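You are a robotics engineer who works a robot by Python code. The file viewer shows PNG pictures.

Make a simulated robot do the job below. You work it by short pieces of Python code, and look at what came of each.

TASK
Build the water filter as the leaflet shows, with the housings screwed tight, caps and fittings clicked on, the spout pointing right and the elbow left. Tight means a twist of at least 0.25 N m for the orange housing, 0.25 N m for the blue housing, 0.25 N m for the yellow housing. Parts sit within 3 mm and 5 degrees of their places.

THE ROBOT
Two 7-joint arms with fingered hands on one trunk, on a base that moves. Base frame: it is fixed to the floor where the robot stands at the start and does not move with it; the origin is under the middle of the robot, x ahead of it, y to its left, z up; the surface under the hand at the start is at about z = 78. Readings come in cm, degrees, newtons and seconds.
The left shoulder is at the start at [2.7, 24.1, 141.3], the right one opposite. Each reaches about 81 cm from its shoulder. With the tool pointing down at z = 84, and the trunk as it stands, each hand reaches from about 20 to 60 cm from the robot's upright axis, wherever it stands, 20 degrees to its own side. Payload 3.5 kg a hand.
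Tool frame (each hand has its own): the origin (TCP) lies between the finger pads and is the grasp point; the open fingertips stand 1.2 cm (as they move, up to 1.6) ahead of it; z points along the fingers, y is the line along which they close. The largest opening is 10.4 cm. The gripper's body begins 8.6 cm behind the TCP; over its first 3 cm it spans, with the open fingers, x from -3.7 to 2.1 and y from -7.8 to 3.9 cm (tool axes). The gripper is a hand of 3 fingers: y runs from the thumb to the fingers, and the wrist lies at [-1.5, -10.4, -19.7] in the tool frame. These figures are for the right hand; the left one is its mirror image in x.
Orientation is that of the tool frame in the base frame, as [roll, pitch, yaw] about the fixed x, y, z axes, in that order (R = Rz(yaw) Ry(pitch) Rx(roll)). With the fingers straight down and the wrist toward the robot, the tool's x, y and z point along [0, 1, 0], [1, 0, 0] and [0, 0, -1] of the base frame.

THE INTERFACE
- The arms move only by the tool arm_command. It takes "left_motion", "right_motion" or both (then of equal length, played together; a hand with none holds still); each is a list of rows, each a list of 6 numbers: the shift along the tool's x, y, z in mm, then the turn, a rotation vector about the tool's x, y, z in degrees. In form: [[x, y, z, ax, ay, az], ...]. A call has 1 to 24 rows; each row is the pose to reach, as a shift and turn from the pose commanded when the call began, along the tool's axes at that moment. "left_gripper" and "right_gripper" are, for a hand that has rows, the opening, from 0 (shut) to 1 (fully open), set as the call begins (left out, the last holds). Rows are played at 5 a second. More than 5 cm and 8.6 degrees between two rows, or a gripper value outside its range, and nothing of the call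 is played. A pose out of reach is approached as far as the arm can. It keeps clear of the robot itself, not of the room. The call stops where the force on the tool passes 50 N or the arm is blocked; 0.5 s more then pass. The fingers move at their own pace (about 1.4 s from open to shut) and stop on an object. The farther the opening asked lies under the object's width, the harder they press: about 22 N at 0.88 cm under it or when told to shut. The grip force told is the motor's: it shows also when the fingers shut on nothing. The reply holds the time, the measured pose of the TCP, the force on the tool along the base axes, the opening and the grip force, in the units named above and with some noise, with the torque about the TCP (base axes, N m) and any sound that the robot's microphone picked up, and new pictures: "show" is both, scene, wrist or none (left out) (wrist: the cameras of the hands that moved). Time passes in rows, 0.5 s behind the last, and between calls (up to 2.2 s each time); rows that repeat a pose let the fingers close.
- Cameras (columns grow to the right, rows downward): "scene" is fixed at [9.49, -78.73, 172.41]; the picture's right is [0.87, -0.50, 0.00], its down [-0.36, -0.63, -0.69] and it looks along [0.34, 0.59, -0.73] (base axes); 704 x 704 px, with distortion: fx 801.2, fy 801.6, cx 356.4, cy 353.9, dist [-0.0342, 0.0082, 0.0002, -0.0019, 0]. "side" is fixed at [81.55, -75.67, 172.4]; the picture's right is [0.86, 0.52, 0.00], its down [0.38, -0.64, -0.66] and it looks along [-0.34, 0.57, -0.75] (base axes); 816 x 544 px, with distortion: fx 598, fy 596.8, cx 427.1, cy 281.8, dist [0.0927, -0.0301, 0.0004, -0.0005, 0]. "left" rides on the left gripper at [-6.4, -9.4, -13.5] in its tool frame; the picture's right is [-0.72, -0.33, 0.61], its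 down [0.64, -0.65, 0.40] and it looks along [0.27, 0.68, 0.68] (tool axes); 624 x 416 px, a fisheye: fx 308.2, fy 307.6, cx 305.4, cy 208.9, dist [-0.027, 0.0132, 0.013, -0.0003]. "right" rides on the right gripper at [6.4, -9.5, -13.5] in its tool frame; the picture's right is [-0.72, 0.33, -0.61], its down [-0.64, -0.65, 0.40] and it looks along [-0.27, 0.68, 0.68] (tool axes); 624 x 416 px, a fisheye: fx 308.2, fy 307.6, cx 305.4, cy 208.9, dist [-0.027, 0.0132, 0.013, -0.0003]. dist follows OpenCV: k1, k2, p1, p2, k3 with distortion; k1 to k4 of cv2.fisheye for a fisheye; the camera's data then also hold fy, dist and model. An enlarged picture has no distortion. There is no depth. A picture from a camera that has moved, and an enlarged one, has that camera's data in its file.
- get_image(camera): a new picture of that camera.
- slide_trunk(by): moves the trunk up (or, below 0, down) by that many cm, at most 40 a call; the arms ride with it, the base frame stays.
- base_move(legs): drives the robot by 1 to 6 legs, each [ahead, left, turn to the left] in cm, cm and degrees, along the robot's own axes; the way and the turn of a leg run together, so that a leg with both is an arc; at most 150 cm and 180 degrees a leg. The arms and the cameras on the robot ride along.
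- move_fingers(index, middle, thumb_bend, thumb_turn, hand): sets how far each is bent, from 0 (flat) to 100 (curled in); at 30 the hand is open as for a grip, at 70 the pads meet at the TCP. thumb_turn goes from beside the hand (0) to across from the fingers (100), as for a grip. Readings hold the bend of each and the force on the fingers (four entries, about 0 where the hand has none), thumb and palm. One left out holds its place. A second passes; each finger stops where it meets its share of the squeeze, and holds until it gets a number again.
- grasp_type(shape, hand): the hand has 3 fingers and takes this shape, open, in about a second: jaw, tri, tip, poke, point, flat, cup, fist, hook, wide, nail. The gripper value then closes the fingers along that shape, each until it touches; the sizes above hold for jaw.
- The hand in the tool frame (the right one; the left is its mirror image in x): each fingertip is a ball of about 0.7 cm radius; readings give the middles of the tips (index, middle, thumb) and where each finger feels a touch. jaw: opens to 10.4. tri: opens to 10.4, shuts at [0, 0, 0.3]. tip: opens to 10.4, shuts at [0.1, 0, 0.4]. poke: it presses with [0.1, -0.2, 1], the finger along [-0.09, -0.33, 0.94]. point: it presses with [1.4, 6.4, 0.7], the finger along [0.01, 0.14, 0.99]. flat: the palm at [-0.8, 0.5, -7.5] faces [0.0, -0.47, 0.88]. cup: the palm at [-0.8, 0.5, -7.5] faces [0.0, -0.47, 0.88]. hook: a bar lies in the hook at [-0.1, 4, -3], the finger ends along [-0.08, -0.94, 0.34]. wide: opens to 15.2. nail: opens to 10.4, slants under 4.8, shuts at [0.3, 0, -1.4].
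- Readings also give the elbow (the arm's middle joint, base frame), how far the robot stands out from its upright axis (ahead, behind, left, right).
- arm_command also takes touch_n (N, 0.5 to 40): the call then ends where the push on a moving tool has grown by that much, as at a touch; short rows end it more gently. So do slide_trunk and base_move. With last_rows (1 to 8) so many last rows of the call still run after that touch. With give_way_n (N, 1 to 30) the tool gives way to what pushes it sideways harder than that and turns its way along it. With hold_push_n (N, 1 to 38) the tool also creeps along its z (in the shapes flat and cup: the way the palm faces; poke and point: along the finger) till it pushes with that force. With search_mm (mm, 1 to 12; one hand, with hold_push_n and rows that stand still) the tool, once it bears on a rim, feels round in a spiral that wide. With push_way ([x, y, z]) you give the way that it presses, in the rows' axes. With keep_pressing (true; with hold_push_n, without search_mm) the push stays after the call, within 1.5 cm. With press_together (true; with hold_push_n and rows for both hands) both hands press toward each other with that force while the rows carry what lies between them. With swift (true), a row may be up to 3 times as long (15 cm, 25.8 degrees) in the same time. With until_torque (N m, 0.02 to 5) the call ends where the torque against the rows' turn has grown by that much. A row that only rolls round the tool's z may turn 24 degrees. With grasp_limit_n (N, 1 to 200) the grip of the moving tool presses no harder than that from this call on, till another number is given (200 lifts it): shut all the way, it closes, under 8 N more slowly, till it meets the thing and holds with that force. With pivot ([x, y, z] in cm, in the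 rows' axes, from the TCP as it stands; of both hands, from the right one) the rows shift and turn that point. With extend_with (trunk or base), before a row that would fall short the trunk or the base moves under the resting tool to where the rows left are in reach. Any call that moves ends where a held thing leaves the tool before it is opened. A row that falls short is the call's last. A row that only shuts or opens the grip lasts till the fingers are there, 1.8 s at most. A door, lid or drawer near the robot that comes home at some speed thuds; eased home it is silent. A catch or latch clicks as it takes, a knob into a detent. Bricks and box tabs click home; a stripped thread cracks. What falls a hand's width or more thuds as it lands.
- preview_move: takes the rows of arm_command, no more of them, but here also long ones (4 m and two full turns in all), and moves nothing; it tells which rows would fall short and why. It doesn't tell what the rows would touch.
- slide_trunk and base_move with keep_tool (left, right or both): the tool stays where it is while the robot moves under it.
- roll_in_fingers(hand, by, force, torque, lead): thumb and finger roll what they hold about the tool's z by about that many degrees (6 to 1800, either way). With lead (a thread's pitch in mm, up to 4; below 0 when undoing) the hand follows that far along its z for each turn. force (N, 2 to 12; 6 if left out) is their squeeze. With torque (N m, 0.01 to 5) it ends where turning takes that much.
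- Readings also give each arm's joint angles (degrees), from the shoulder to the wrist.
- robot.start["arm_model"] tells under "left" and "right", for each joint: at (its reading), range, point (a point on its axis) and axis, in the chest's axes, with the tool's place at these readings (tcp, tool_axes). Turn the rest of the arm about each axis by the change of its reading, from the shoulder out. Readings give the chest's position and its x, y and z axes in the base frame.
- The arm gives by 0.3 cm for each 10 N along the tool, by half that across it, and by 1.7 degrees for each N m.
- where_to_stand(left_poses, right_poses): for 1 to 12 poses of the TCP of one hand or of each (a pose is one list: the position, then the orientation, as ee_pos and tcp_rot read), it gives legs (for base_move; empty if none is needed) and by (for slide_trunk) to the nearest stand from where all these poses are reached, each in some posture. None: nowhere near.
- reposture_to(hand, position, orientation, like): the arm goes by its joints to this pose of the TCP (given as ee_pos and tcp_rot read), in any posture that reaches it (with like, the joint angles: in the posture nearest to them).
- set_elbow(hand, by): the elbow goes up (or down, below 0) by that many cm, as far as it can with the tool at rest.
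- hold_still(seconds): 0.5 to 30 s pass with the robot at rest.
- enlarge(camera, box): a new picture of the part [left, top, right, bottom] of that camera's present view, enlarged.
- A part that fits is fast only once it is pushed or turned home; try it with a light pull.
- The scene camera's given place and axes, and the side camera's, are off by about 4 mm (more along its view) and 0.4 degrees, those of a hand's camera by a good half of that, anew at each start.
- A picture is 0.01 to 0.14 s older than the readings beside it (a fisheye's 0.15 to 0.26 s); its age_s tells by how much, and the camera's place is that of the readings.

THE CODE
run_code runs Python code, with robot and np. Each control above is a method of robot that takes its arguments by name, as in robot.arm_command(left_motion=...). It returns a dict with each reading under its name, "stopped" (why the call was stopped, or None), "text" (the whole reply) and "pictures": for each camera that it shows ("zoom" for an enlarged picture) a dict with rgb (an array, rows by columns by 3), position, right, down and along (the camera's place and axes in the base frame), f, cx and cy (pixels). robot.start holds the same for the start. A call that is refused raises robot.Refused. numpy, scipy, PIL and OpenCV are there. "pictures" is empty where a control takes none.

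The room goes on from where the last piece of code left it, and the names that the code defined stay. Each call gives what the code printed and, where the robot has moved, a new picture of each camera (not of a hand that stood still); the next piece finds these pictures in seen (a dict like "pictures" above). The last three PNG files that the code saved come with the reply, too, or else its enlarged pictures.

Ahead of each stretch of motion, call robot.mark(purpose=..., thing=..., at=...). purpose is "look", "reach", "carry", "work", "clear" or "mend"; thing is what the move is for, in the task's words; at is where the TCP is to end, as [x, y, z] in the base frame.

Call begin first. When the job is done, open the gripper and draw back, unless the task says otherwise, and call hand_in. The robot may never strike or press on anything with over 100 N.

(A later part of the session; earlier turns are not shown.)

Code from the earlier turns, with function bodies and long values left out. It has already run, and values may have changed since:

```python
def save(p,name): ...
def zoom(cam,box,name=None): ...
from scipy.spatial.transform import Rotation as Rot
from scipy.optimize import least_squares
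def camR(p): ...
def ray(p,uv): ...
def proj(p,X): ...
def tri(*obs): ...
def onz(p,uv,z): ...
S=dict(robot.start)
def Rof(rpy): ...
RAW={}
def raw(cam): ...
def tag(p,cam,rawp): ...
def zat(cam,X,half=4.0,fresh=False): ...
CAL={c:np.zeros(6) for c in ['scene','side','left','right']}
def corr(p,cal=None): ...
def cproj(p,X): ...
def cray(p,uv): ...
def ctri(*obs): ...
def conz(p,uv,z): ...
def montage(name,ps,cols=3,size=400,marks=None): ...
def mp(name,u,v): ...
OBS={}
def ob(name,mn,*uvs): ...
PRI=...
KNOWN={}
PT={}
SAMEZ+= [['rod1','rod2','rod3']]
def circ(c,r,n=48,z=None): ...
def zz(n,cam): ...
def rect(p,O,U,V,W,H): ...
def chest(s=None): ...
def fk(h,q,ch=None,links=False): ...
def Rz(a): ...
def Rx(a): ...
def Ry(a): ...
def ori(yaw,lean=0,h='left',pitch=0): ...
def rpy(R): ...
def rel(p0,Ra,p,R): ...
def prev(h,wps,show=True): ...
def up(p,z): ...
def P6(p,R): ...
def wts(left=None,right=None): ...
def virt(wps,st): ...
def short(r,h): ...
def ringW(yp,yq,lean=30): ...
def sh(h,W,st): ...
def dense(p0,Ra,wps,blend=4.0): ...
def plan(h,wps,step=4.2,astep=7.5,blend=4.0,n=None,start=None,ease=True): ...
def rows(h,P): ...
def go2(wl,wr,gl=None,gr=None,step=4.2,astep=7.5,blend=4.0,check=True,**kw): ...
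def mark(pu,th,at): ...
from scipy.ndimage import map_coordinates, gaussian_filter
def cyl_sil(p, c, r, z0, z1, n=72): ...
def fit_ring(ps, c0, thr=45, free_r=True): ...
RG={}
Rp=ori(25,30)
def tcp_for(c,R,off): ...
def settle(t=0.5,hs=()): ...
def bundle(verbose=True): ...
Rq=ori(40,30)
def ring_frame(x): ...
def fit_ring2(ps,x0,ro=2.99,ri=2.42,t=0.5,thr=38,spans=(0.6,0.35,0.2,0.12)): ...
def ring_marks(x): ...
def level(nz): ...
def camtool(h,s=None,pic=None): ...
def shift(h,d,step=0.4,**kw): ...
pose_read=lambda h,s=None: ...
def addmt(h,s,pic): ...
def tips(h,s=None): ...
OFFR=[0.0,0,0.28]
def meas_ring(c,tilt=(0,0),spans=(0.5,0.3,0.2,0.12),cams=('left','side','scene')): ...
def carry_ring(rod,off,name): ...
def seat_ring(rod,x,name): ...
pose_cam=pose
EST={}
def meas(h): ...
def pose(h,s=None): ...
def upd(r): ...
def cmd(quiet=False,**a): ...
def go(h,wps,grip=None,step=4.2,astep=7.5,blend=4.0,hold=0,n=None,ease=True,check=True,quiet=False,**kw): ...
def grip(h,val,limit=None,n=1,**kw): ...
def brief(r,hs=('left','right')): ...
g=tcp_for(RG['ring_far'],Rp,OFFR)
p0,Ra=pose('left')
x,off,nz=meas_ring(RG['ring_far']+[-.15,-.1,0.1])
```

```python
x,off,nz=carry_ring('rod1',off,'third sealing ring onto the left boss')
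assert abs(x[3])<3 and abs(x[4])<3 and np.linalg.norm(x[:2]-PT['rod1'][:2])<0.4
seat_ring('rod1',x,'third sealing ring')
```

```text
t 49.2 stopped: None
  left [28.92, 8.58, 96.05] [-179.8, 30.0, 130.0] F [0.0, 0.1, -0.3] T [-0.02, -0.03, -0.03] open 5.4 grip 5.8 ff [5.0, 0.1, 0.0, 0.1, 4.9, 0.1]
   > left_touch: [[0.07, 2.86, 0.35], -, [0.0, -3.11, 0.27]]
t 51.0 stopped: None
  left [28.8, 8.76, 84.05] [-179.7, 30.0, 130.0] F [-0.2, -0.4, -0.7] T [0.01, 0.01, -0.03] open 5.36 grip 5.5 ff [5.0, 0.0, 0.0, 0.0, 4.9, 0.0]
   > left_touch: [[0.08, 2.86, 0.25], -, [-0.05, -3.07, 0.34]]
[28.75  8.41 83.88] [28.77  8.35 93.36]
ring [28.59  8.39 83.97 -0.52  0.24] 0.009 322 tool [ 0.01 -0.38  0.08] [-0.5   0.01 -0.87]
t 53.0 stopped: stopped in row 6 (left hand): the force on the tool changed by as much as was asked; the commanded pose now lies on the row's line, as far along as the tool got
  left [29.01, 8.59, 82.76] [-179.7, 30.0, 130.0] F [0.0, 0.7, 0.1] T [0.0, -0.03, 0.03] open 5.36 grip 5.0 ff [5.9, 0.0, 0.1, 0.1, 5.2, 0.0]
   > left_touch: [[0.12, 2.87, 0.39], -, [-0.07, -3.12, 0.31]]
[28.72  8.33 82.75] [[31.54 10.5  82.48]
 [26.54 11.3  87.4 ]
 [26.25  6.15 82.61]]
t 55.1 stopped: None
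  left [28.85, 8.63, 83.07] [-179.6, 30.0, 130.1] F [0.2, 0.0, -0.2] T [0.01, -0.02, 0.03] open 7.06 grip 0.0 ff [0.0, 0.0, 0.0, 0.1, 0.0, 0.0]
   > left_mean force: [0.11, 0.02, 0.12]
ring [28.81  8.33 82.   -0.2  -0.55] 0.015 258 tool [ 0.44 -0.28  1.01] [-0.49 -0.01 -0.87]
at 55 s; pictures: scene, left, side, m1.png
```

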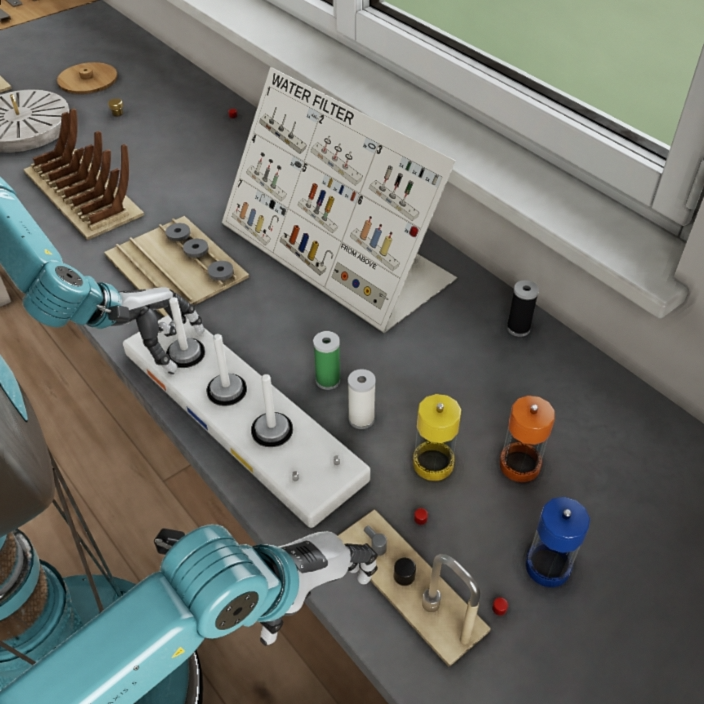

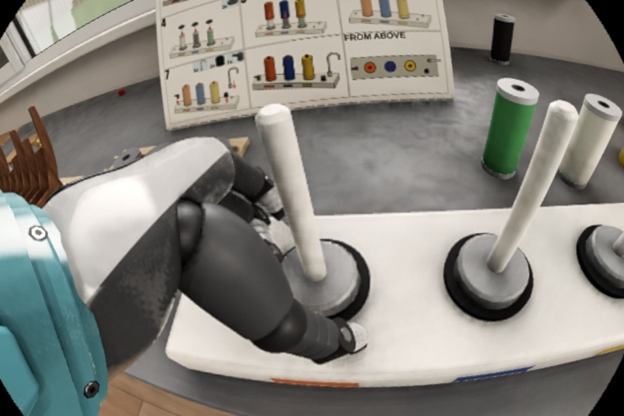

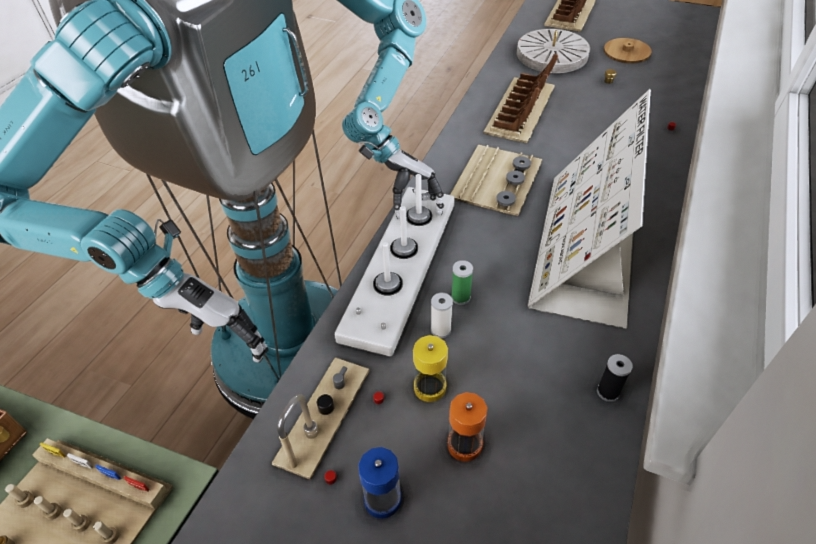

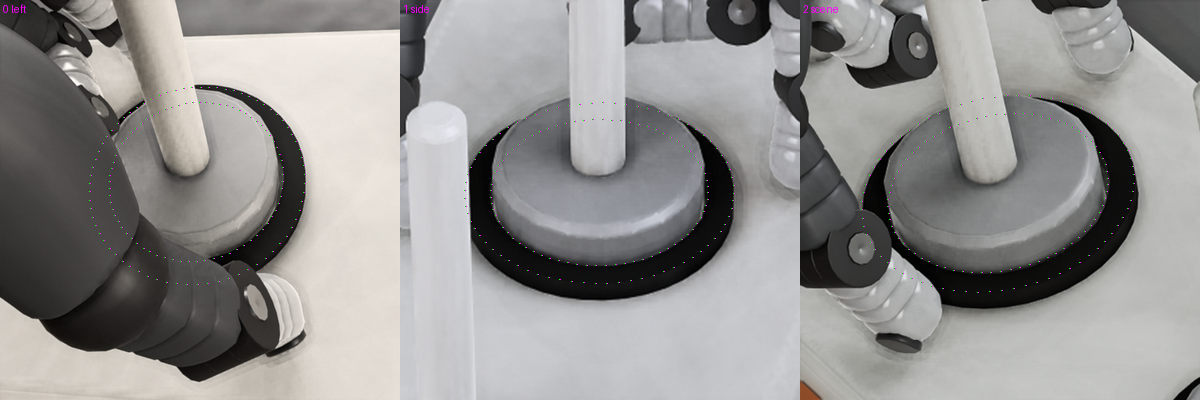

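```python
def go2(wl,wr,gl=None,gr=None,step=4.2,astep=7.5,blend=4.0,check=True,**kw):
    n=max(len(plan('left',wl,step,astep,blend)),len(plan('right',wr,step,astep,blend)));assert n<=24,n
    a={'left_motion':rows('left',plan('left',wl,step,astep,blend,n)),'right_motion':rows('right',plan('right',wr,step,astep,blend,n))}
    if check:
        r=robot.preview_move(**a)
        if short(r,'left')!='ok' or short(r,'right')!='ok': print('PREVIEW',r['text']);raise RuntimeError('would fall short')
    if gl is not None:a['left_gripper']=float(gl)
    if gr is not None:a['right_gripper']=float(gr)
    return cmd(**a,**kw)
mark('reach','white cartridge',up(PT['white'],85.3))
brief(robot.grasp_type(shape='tri',hand='right'),('right',));print(S['right_fingertips'],S['right_bend'])
p0,Ra=pose('left');q0,Rb=pose('right')
Rc_=ori(25)
go2([(up(p0,99),Ra,4),(np.array([33,36,101.]),ori(10))],[(np.array([36,-26,99.]),ori(20),8),(up(PT['white'],96),Rc_,4),(up(PT['white'],89.5),Rc_)],gr=0.62)
print(S['right_fingertips'],S['right_bend'])
for yaw in (30,50,70):
    print(yaw,short(prev('right',[(up(PT['white'],102),Rc_),(up(PT['rod1'],102),ori(yaw)),(up(PT['rod1'],90),ori(yaw))],False),'right'))
```

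```text
t 56.0 stopped: None
  right [24.84, -43.07, 93.11] [-180.0, 0.0, 100.0] F [0.5, -0.8, 0.5] T [0.02, 0.0, -0.02] open 10.2 grip 0.0 ff [0.0, 0.0, 0.1, 0.1, 0.0, 0.0]
[[0.81, 5.82, 0.29], [-0.82, 5.9, 0.39], [-0.01, -5.89, 0.2]] [31.0, 30.0, 30.0, 97.0]
t 59.0 stopped: None
  left [33.22, 35.92, 101.22] [179.9, 0.0, 100.1] F [-0.2, 0.5, -0.3] T [-0.01, 0.01, 0.01] open 7.06 grip 0.2 ff [0.0, 0.1, 0.0, 0.0, 0.0, 0.0]
  right [47.55, -14.06, 89.5] [-180.0, -0.3, 114.7] F [1.2, 0.3, 0.4] T [0.0, 0.0, 0.01] open 6.51 grip 0.1 ff [0.0, 0.1, 0.0, 0.1, 0.1, 0.0]
[[0.97, 3.82, 0.36], [-0.9, 4.05, 0.37], [0.03, -4.06, 0.35]] [45.0, 45.0, 45.0, 99.0]
30 ok
50 ok
70 ok
at 59 s; pictures: scene, right, left, side
```

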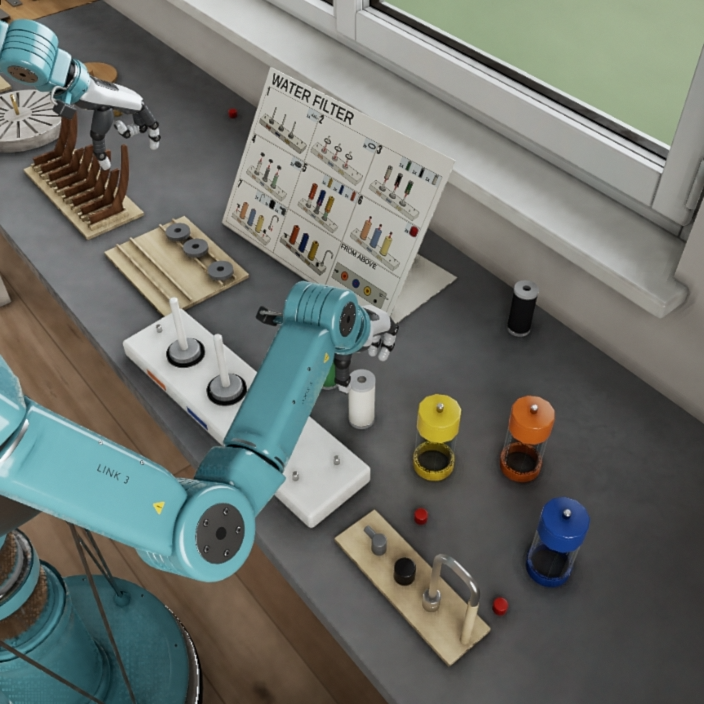

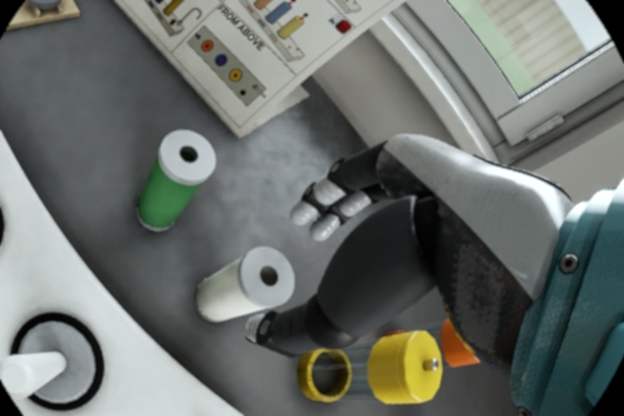

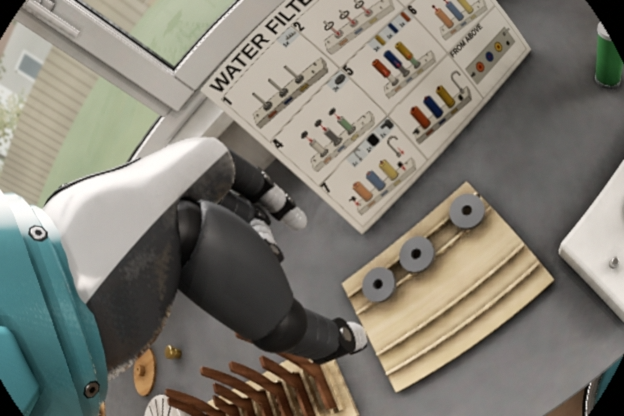

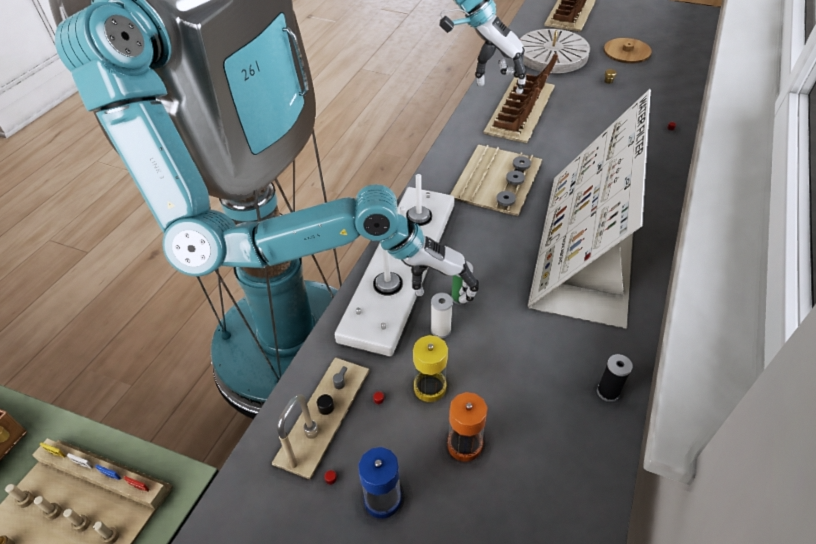

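```python
def frame(x): return Rot.from_rotvec([x[3],x[4],0],degrees=True).as_matrix()
def feats(pc,x,spec):
    c=x[:3];F=frame(x);nz=F[:,2];Xs=[];Ts=[]
    for f in spec:
        if f[0]=='side':
            _,r,z0,z1=f
            for z in np.linspace(z0,z1,max(4,int(abs(z1-z0)*4))):
                cc=c+nz*z;d=pc['position']-cc;d=d-nz*(d@nz);L=np.linalg.norm(d);u=d/L;w=np.cross(nz,u);a=r/L
                for sg in(1,-1): Xs.append(cc+r*(u*a+sg*w*np.sqrt(max(1-a*a,0))));Ts.append(nz)
        else:
            kind,r,z=f;cc=c+nz*z;d=pc['position']-cc;d=d-nz*(d@nz);u=d/np.linalg.norm(d);w=np.cross(nz,u)
            an={'full':np.linspace(0,360,36,endpoint=False),'near':np.linspace(-70,70,20),'far':np.linspace(105,255,20)}[kind]
            for a in np.radians(an): Xs.append(cc+r*(u*np.cos(a)+w*np.sin(a)));Ts.append(-u*np.sin(a)+w*np.cos(a))
    return np.array(Xs),np.array(Ts)
def fit_model(ps,x0,spec,spans=(0.4,0.25,0.12),free=(0,1,2,3,4),dims=None,gmin=3.0):
    data=[(corr(p),[gaussian_filter(p['rgb'][...,k].astype(float),1.2) for k in range(3)]) for p in ps]
    x=np.concatenate([np.array(x0,float)[:5],dims if dims is not None else []]);free=list(free)+list(range(5,len(x)))
    sp_=(lambda y:spec(y[5:])) if dims is not None else (lambda y:spec)
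    for sp in spans:
        tg=[]
        for pc,g in data:
            X,T_=feats(pc,x,sp_(x));uv=proj(pc,X);t=proj(pc,X+0.01*T_)-uv;n=np.stack([t[:,1],-t[:,0]],1);n/=np.linalg.norm(n,axis=1)[:,None]
            sc_=pc['f']/((x[:3]-pc['position'])@pc['along']);s=np.linspace(-sp,sp,61)*sc_;P=uv[:,None]+n[:,None]*s[None,:,None]
            v=np.stack([map_coordinates(np.sqrt(gk+5)*16,[P[...,1],P[...,0]],order=1,mode='nearest') for gk in g],-1)
            gr=np.linalg.norm(np.gradient(v,axis=1),axis=-1)/(s[1]-s[0]);k=(np.minimum(gr,0.7*gr+4)*np.exp(-0.5*(s/sc_/sp)**2)).argmax(1)
            H,W=g[0].shape;good=(gr[np.arange(len(k)),k]>gmin)&(k>0)&(k<60)&(uv[:,0]>3)&(uv[:,0]<W-3)&(uv[:,1]>3)&(uv[:,1]<H-3)
            tg.append((P[np.arange(len(k)),k],n,good,sc_))
        def res(z):
            y=x.copy();y[free]=z
            return np.concatenate([((proj(pc,feats(pc,y,sp_(y))[0])-t_[0])*t_[1]).sum(1)[t_[2]]/t_[3] for (pc,g),t_ in zip(data,tg)]+[(z-x[free])*0.003])
        s=least_squares(res,x[free],loss='cauchy',f_scale=sp/6);x[free]=s.x
    return x,round(float(np.median(np.abs(s.fun))),3),len(s.fun)
def show_fit(name,ps,x,spec,size=440,extra=()):
    montage(name,ps,cols=len(ps),size=size,marks={i:[feats(corr(p),x,spec)[0]]+list(extra) for i,p in enumerate(ps)})
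cart=lambda d:[('far',d[0],0),('full',d[1],0),('near',d[0],-d[2]),('side',d[3],-1,-8),('near',d[0],-d[4])]
settle()
ps=[zat(c,PT['white']-[0,0,4.5],6) for c in ['right','side','scene']]
x,e,n=fit_model(ps,[*PT['white'],0,0],cart,dims=[1.95,.68,.5,1.9,9.15]);print(x,e,n,PT['white'])
CART=cart(x[5:]);CH=x[9];show_fit('m1',ps,x,CART)
```

```text
[ 47.56 -13.98  87.19  -0.07  -0.03   1.94   0.67   0.6    1.9    8.98] 0.007 412 [ 47.55 -13.97  87.18]
at 59 s; pictures: scene, side, m1.png
```

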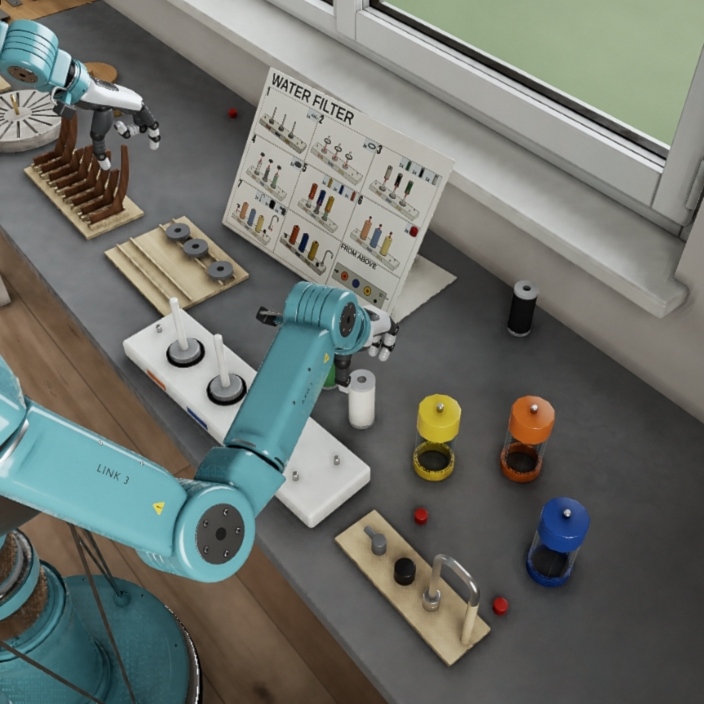

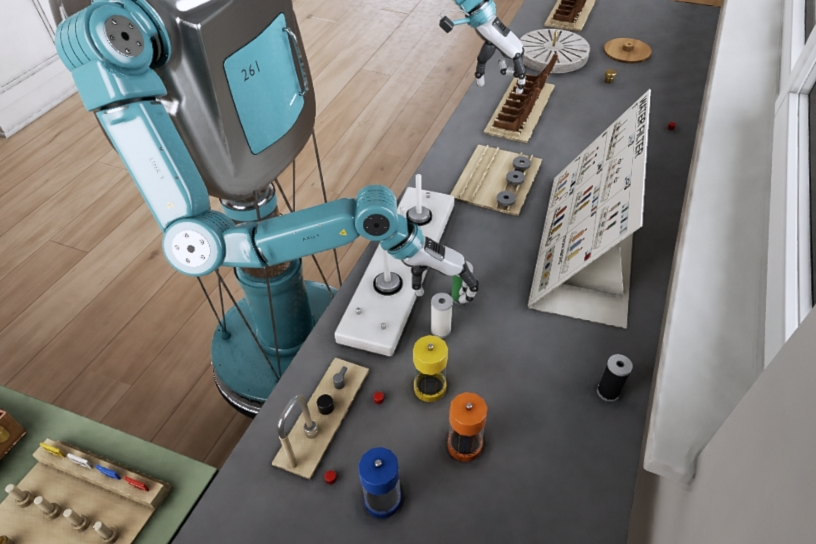

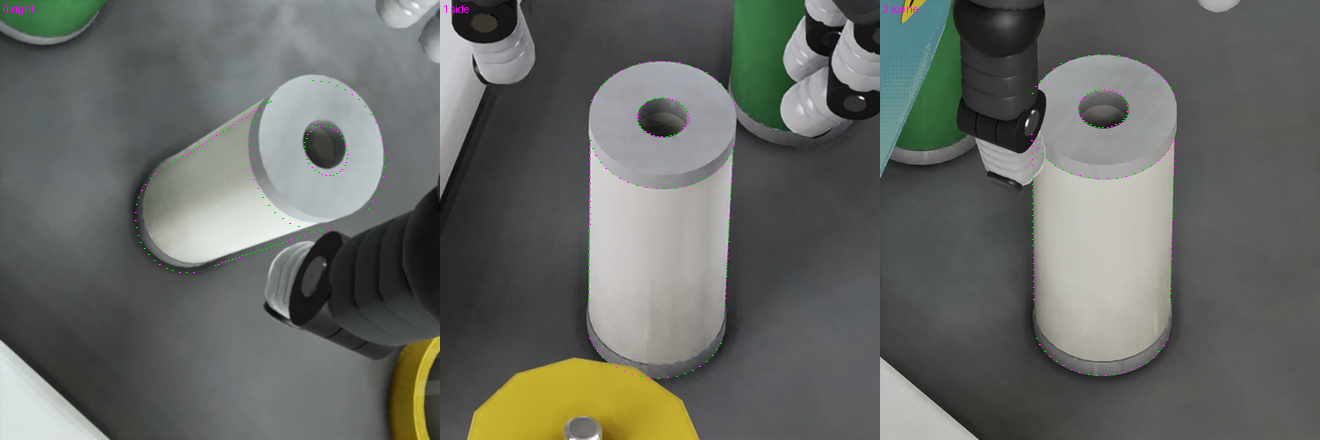

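```python
montage('m2',[zat('right',PT[k],2.5) for k in ['white','green','yel','rod3']]+[zat('left',PT[k],2.5) for k in ['disc3','disc_mid','disc_far','stubL']],cols=4,size=330,marks=[PT[k] for k in ['white','green','yel','rod3','disc3','disc_mid','disc_far','stubL']])
g=up(PT['white'],85.3)+Rc_@[0,0.1,0]
mark('reach','white cartridge',g)
go('right',[(g,Rc_)],step=1.6,touch_n=4)
assert S['stopped'] is None
grip('right',0.1,12)
print(S['right_fingertips'])
def inhand(h,x):
    p,R=pose(h);return R.T@(x[:3]-p),R.T@frame(x)[:,2]
def meas_cart(c,cams=('side','scene'),tilt=(0,0),name='m1',extra=()):
    for cam in CAL: raw(cam)
    ps=[zat(cam,np.array(c)-[0,0,5],6.5) for cam in cams]
    x,e,n=fit_model(ps,[*c,*tilt],CART,spans=(0.5,0.3,0.12));print('cart',x,e,n,'bottom',x[:3]-frame(x)[:,2]*CH,*inhand('right',x))
    show_fit(name,ps,x,CART,extra=extra);return x
x=meas_cart(PT['white'])
```

```text
t 61.6 stopped: None
  right [47.64, -13.85, 85.24] [-179.9, 0.3, 115.2] F [0.5, -0.5, -0.4] T [-0.03, 0.01, -0.01] open 6.51 grip 0.0 ff [0.0, 0.1, 0.0, 0.0, 0.0, 0.0]
t 63.0 stopped: None
  right [47.65, -13.83, 85.26] [-180.0, 0.3, 115.2] F [-0.4, -0.2, -0.3] T [0.0, 0.02, 0.02] open 3.3 grip 12.2 ff [5.8, 4.2, 0.0, 0.1, 9.9, 0.0]
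   > right_mean force: [-0.06, -0.19, 0.09]
   > right_touch: [[0.86, 1.82, 0.44], [-0.68, 1.67, 0.22], [0.02, -1.82, 0.2]]
[[0.93, 2.2, 0.43], [-0.91, 2.15, 0.32], [-0.02, -2.46, 0.29]]
cart [ 47.51 -13.99  87.25  -0.31   0.19] 0.004 286 bottom [ 47.48 -14.04  78.26] [-0.03 -0.16 -1.99] [-0.  0. -1.]
at 63 s; pictures: scene, right, side, m2.png, m1.png
```

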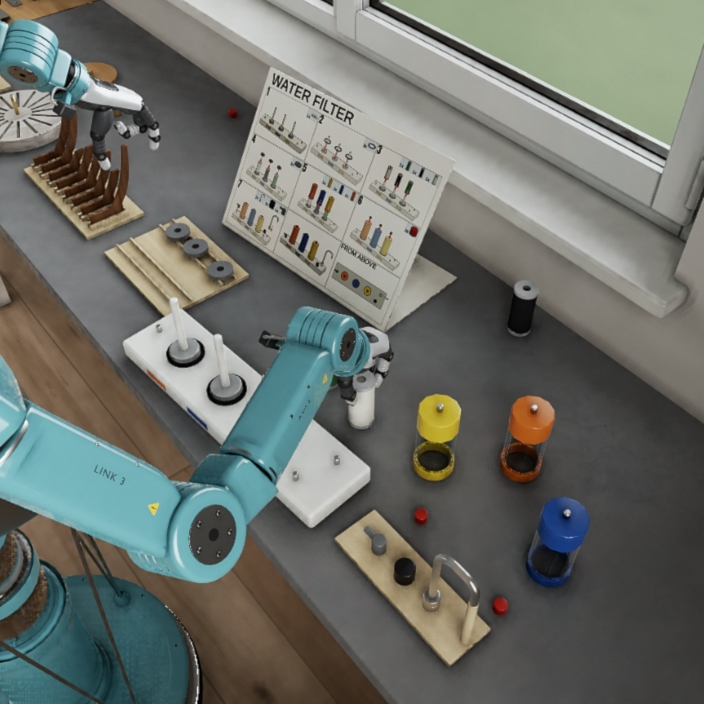

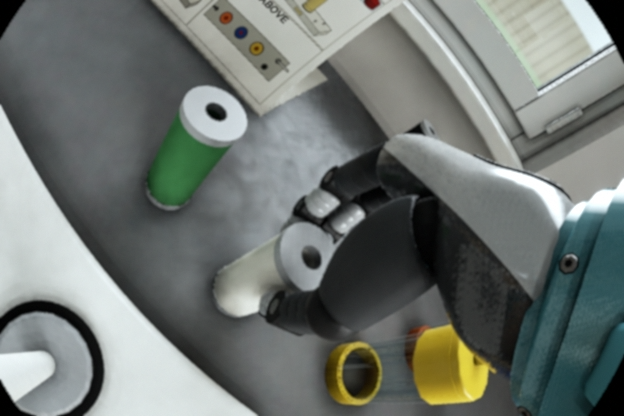

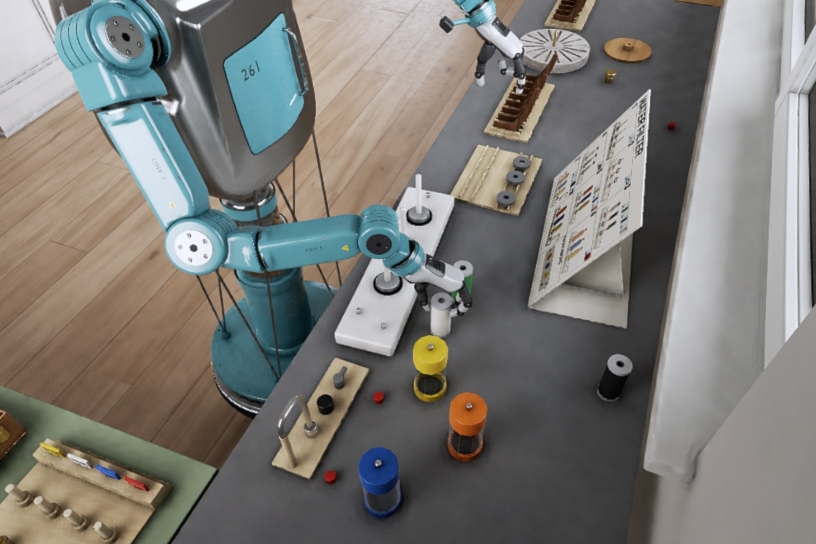

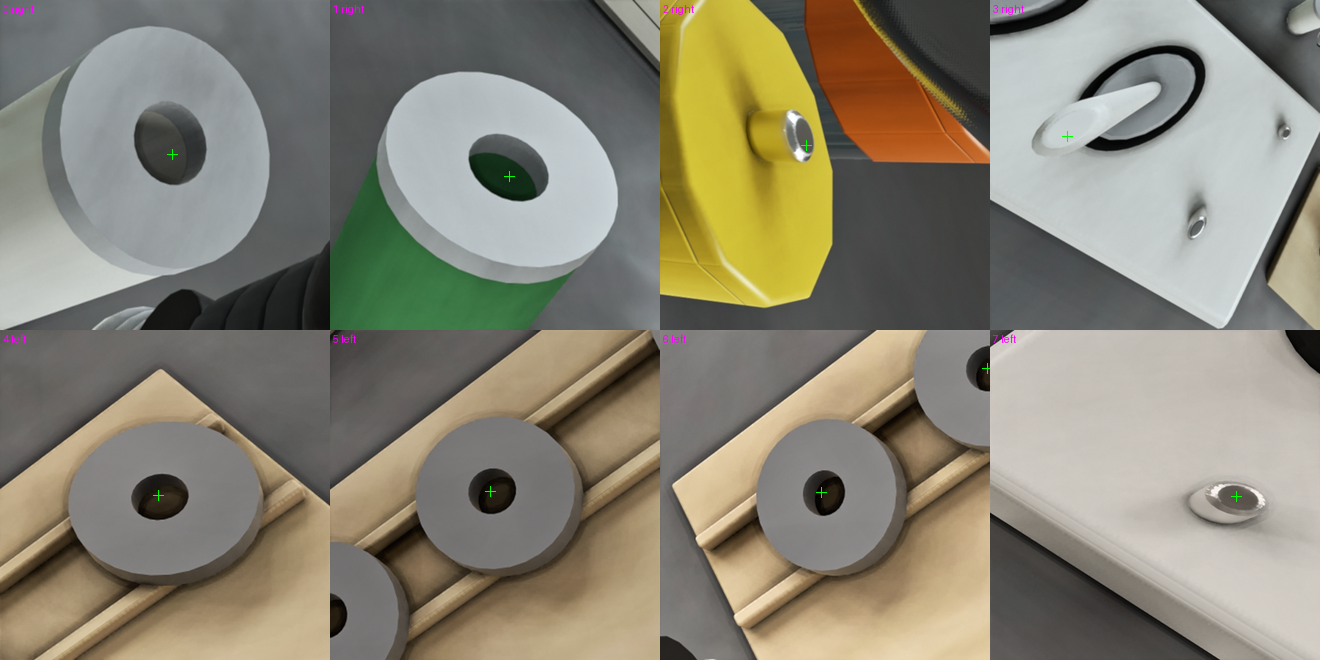

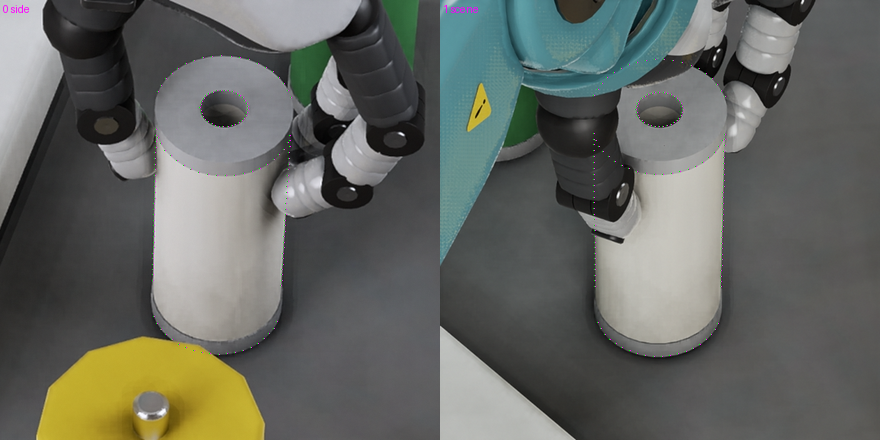

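```python
ob('white','m2',(170,143));ob('green','m2',(508,167));ob('yel','m2',(799,136));ob('disc3','m2',(160,497));ob('disc_mid','m2',(492,491));ob('disc_far','m2',(824,493));ob('stubL','m2',(1238,497))
import inspect
def bundle(verbose=True):
    names=[n for n in OBS if len(OBS[n])>=2 or (n in KNOWN and len(OBS[n])>0)]
    cams=list(CAL);shots={};O=[];Dd=[];RC=[];ci=[];pi=[];si=[]
    for j,n in enumerate(names):
        for p,uv in OBS[n]:
            o,d=ray(p,uv);O.append(o);Dd.append(d);RC.append(p['Rc']);ci.append(cams.index(p['cam']));pi.append(j)
            key=None if p['cam'] in('scene','side') else (p['cam'],)+tuple(np.round(p['position'],1))
            si.append(shots.setdefault(key,len(shots)))
    O,Dd,RC,ci,pi,si=map(np.array,(O,Dd,RC,ci,pi,si));ns=len(shots)
    ssig=np.array([[1e-4]*6 if k is None else [.07]*3+[.08]*3 for k in shots])
    X0=[KNOWN[n][0] if n in KNOWN else ctri(*OBS[n])[0] for n in names]
    x0=np.concatenate([np.concatenate([CAL[c] for c in cams]),np.zeros(6*ns),np.ravel(X0)])
    pri=np.array([PRI[c] for c in cams])
    def res(x,detail=False):
        cal=x[:24].reshape(4,6);sh_=x[24:24+6*ns].reshape(ns,6);P=x[24+6*ns:].reshape(-1,3)
        c=cal[ci]+sh_[si]*ssig[si]
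        o2=O+np.einsum('nij,nj->ni',RC,c[:,:3]);d2=Rot.from_rotvec(np.radians(np.einsum('nij,nj->ni',RC,c[:,3:]))).apply(Dd)
        v=P[pi]-o2;e=v-d2*(v*d2).sum(1)[:,None];dist=np.linalg.norm(v,axis=1)
        sig=np.where(ci<2,0.03,0.015+dist*0.0005)
        r=[(cal/pri).ravel(),sh_.ravel(),(e/sig[:,None]).ravel()]
        for n in KNOWN:
            if n in names: r.append((P[names.index(n)]-KNOWN[n][0])/KNOWN[n][1])
        for g in SAMEZ:
            g=[names.index(n) for n in g if n in names]
            if len(g)>1: r.append((P[g,2]-P[g,2].mean())/0.02)
        return (np.linalg.norm(e,axis=1),P,cal,sh_) if detail else np.concatenate(r)
    s=least_squares(res,x0,loss='soft_l1',f_scale=2.0)
    e,P,cal,sh_=res(s.x,True)
    for i,c in enumerate(cams): CAL[c]=cal[i].copy()
    PT.update(dict(zip(names,P)))
    for c in cams: print(c,CAL[c])
    if verbose:
        for k,i in shots.items(): print(k and k[0],sh_[i])
bundle();print({k:PT[k] for k in['rod1','rod2','rod3','white','black']})
x=meas_cart(x[:3]);offc,nzc=inhand('right',x);bot=offc-nzc*CH
p0,Ra=pose('right');Rt=ori(25);Rt=level(Rt@nzc)@Rt
t=tcp_for(PT['rod1']+[0,0,0.7],Rt,bot)
mark('carry','white cartridge onto the left rod',tcp_for(up(PT['rod1'],83.0),Rt,bot))
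go('right',[(p0+[0,0,4],Ra,2),(up(p0,104)+[-2,2,0],Ra,8),(t+[2,-2,2],Rt,3),(t,Rt)],hold=1)
p,R=pose('right');x=meas_cart(p+R@offc,cams=('side','scene','right'),extra=[PT['rod1']]);print(PT['rod1'])
```

```text
scene [ 0.2  -0.21 -0.51 -0.13 -0.1  -0.08]
side [-0.08  0.01  0.16 -0.23 -0.02 -0.17]
left [-0.06  0.04 -0.08  0.    0.07 -0.03]
right [ 0.06  0.14  0.25 -0.05  0.31 -0.03]
None [ 0. -0. -0. -0. -0. -0.]
left [ 0.17 -0.36  0.39  0.54 -0.13 -0.31]
right [ 0.17 -0.8   0.82  0.16  0.17  0.6 ]
left [ 0.93  1.63  0.25 -1.16  0.37  0.56]
right [-1.1  -0.26  0.68 -0.02 -0.12 -0.2 ]
right [ 0.31  1.04 -0.58 -0.5   0.25 -0.57]
right [ 0.7   0.43 -0.71  0.18  0.41  0.06]
left [-0.86 -0.98 -0.69  0.5   0.25 -0.49]
left [-0.4   0.07 -0.04 -0.   -0.26  0.16]
{'rod1': array([28.69,  8.46, 93.37]), 'rod2': array([31.33, -1.76, 93.38]), 'rod3': array([ 33.9 , -11.87,  93.4 ]), 'white': array([ 47.49, -13.89,  87.18]), 'black': array([ 79.95, -10.22,  87.17])}
cart [ 47.44 -13.91  87.24  -0.35   0.21] 0.005 287 bottom [ 47.41 -13.97  78.26] [ 0.08 -0.19 -1.99] [-0.  0. -1.]
t 65.8 stopped: None
  right [28.76, 8.58, 101.04] [179.8, -0.1, 115.2] F [0.4, -0.5, 0.0] T [0.01, 0.0, -0.01] open 3.14 grip 11.9 ff [6.4, 4.4, 0.0, 0.1, 10.4, 0.0]
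   > right_touch: [[0.78, 1.73, 0.34], [-0.74, 1.59, 0.29], [0.1, -2.03, 0.26]]
cart [ 28.64   8.51 103.07  -0.67  -0.59] 0.01 320 bottom [28.73  8.41 94.09] [ 0.08 -0.17 -2.08] [ 0.02 -0.   -1.  ]
[28.69  8.46 93.37]
at 66 s; pictures: scene, right, side, m1.png
```

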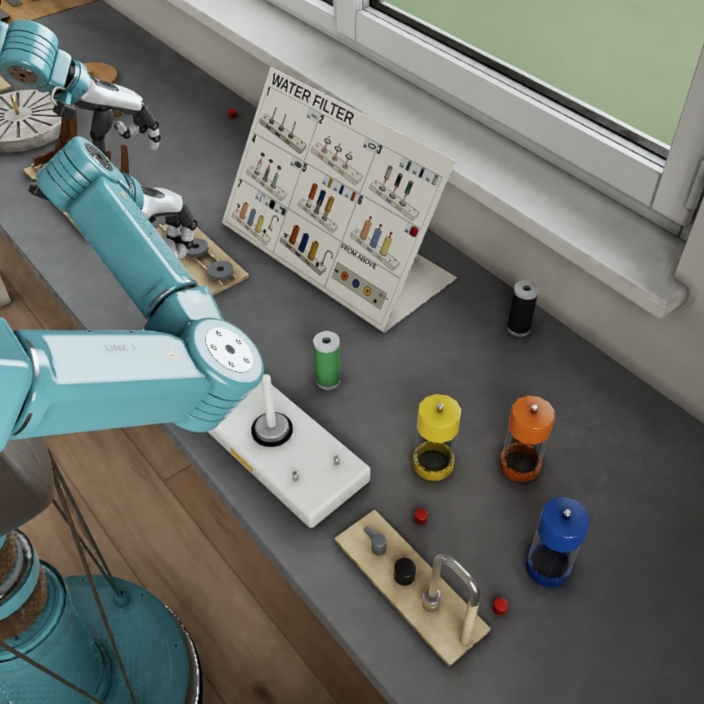

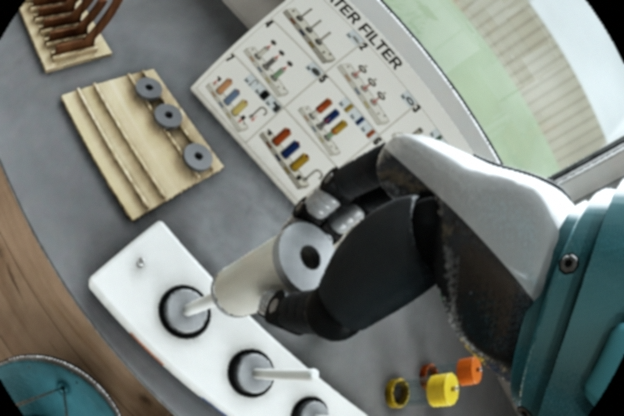

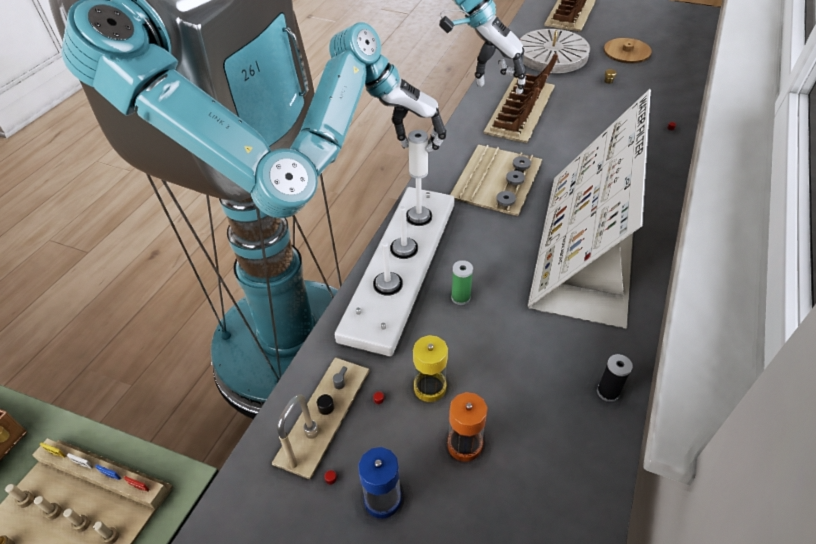

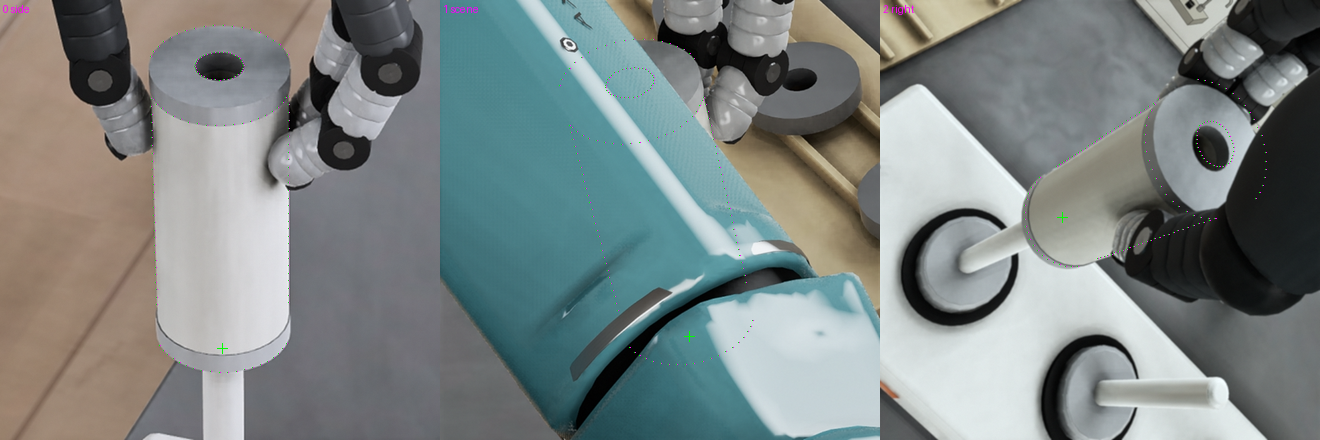

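```python
def insert_cart(rod,x,tn=5):
    offc,nzc=inhand('right',x);bot=offc-nzc*CH;p,R=pose('right');Rt=level(R@nzc)@R
    go('right',[(tcp_for(PT[rod]+[0,0,0.2],Rt,bot),Rt,0.2),(tcp_for(up(PT[rod],82.7),Rt,bot),Rt)],step=0.7,touch_n=tn)
    p,R=pose('right');print('bottom',p+R@bot);return p+R@bot,p+R@offc
b,c=insert_cart('rod1',x)
x=meas_cart(c,cams=('side','scene','right'),extra=[PT['rod1']])
```

```text
t 71.2 stopped: stopped in row 18 (right hand): the force on the tool changed by as much as was asked; the commanded pose now lies on the row's line, as far along as the tool got
  right [28.98, 8.55, 90.08] [179.6, -1.0, 115.2] F [0.1, 1.1, 2.0] T [0.0, 0.0, -0.02] open 3.05 grip 12.2 ff [6.3, 4.8, 0.0, 0.0, 10.7, 0.0]
   > right_touch: [[0.82, 1.68, 0.43], [-0.76, 1.62, 0.42], [0.07, -2.06, 0.27]]
bottom [28.88  8.5  83.26]
cart [28.73  8.42 92.26  0.03 -0.06] 0.018 375 bottom [28.74  8.43 83.27] [ 0.08 -0.26 -2.09] [ 0.02  0.01 -1.  ]
at 71 s; pictures: scene, right, side, m1.png
```

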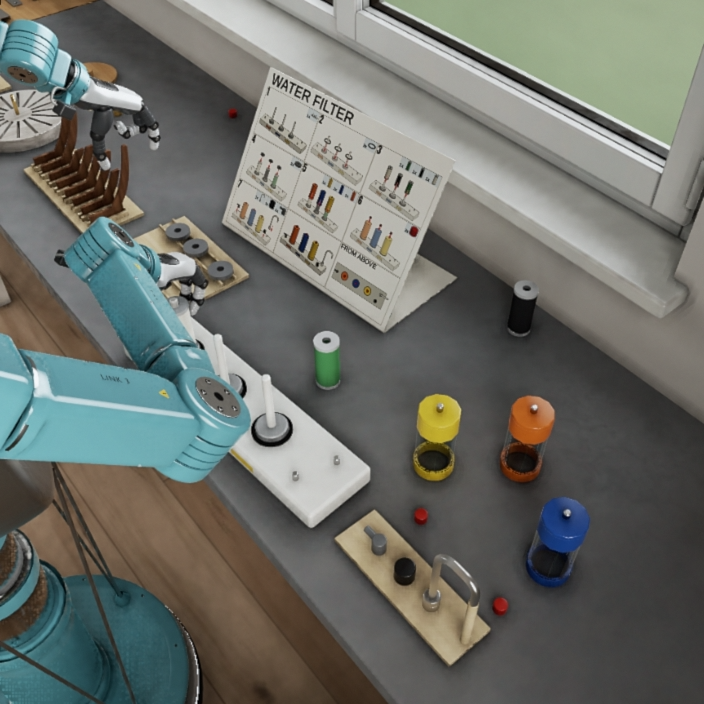

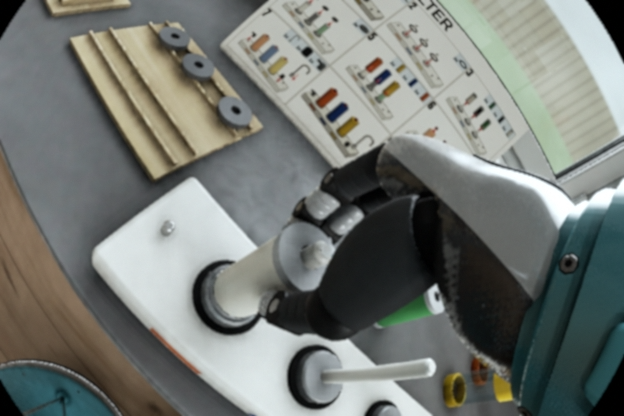

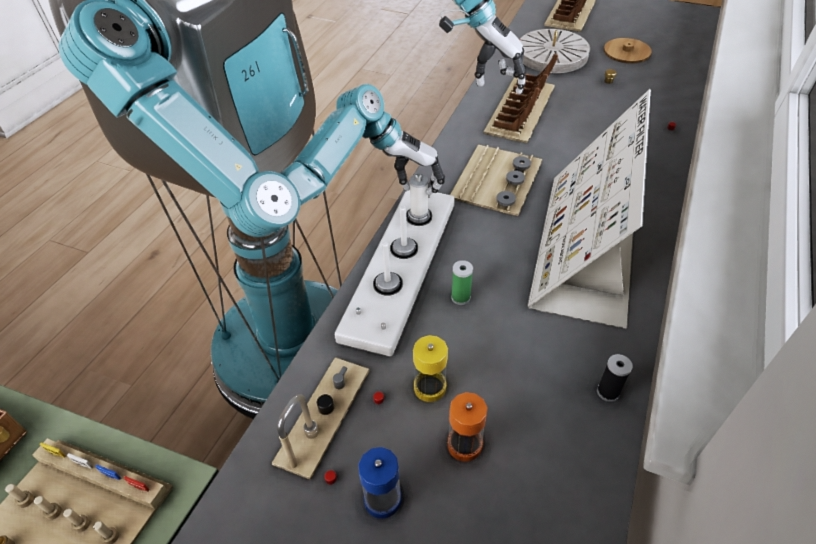

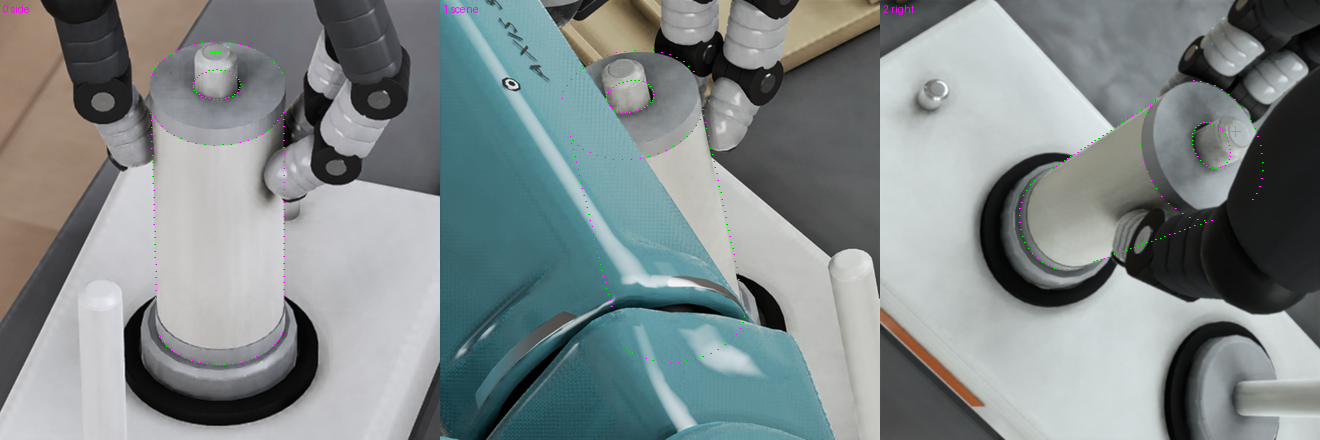

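```python
def release(h,val,name,n=2):
    mark('clear',name,pose(h)[0]);return grip(h,val,quiet=True)
release('right',0.6,'white cartridge')
def pick_cart(k,Rg,name,via=()):
    g=up(PT[k],85.3)+Rg@[0,0.1,0];mark('reach',name,g)
    go('right',list(via)+[(up(g,97),Rg,4),(up(g,89),Rg)],grip=0.62)
    go('right',[(g,Rg)],step=1.6,touch_n=4)
    assert S['stopped'] is None
    grip('right',0.1,12)
    return meas_cart(PT[k])
p0,Ra=pose('right')
x=pick_cart('green',Rc_,'green cartridge',via=[(up(p0,98.5),Ra,3)])
```

```text
t 74.9 stopped: None
  right [46.72, -4.57, 88.83] [179.9, -0.2, 114.8] F [-0.2, 0.7, -0.2] T [0.01, -0.01, -0.02] open 6.42 grip 0.0 ff [0.1, 0.0, 0.0, 0.0, 0.1, 0.0]
t 76.9 stopped: None
  right [46.74, -4.58, 85.19] [-179.7, 0.0, 115.3] F [0.2, 0.5, -0.3] T [-0.02, 0.0, 0.01] open 6.42 grip 0.0 ff [0.0, 0.0, 0.0, 0.1, 0.0, 0.0]
t 78.4 stopped: None
  right [46.75, -4.61, 85.16] [-179.7, 0.0, 115.3] F [0.6, 1.0, -1.0] T [0.02, 0.01, 0.01] open 3.1 grip 11.9 ff [5.5, 6.1, 0.0, 0.1, 11.0, 0.1]
   > right_mean force: [-0.03, -0.25, 0.29]
   > right_touch: [[0.72, 1.72, 0.44], [-0.58, 1.74, 0.35], [0.01, -1.97, 0.28]]
cart [46.53 -4.69 87.19 -0.48 -0.36] 0.006 294 bottom [46.59 -4.77 78.21] [-0.01 -0.32 -1.9 ] [ 0.01 -0.01 -1.  ]
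at 78 s; pictures: scene, right, side, m1.png
```

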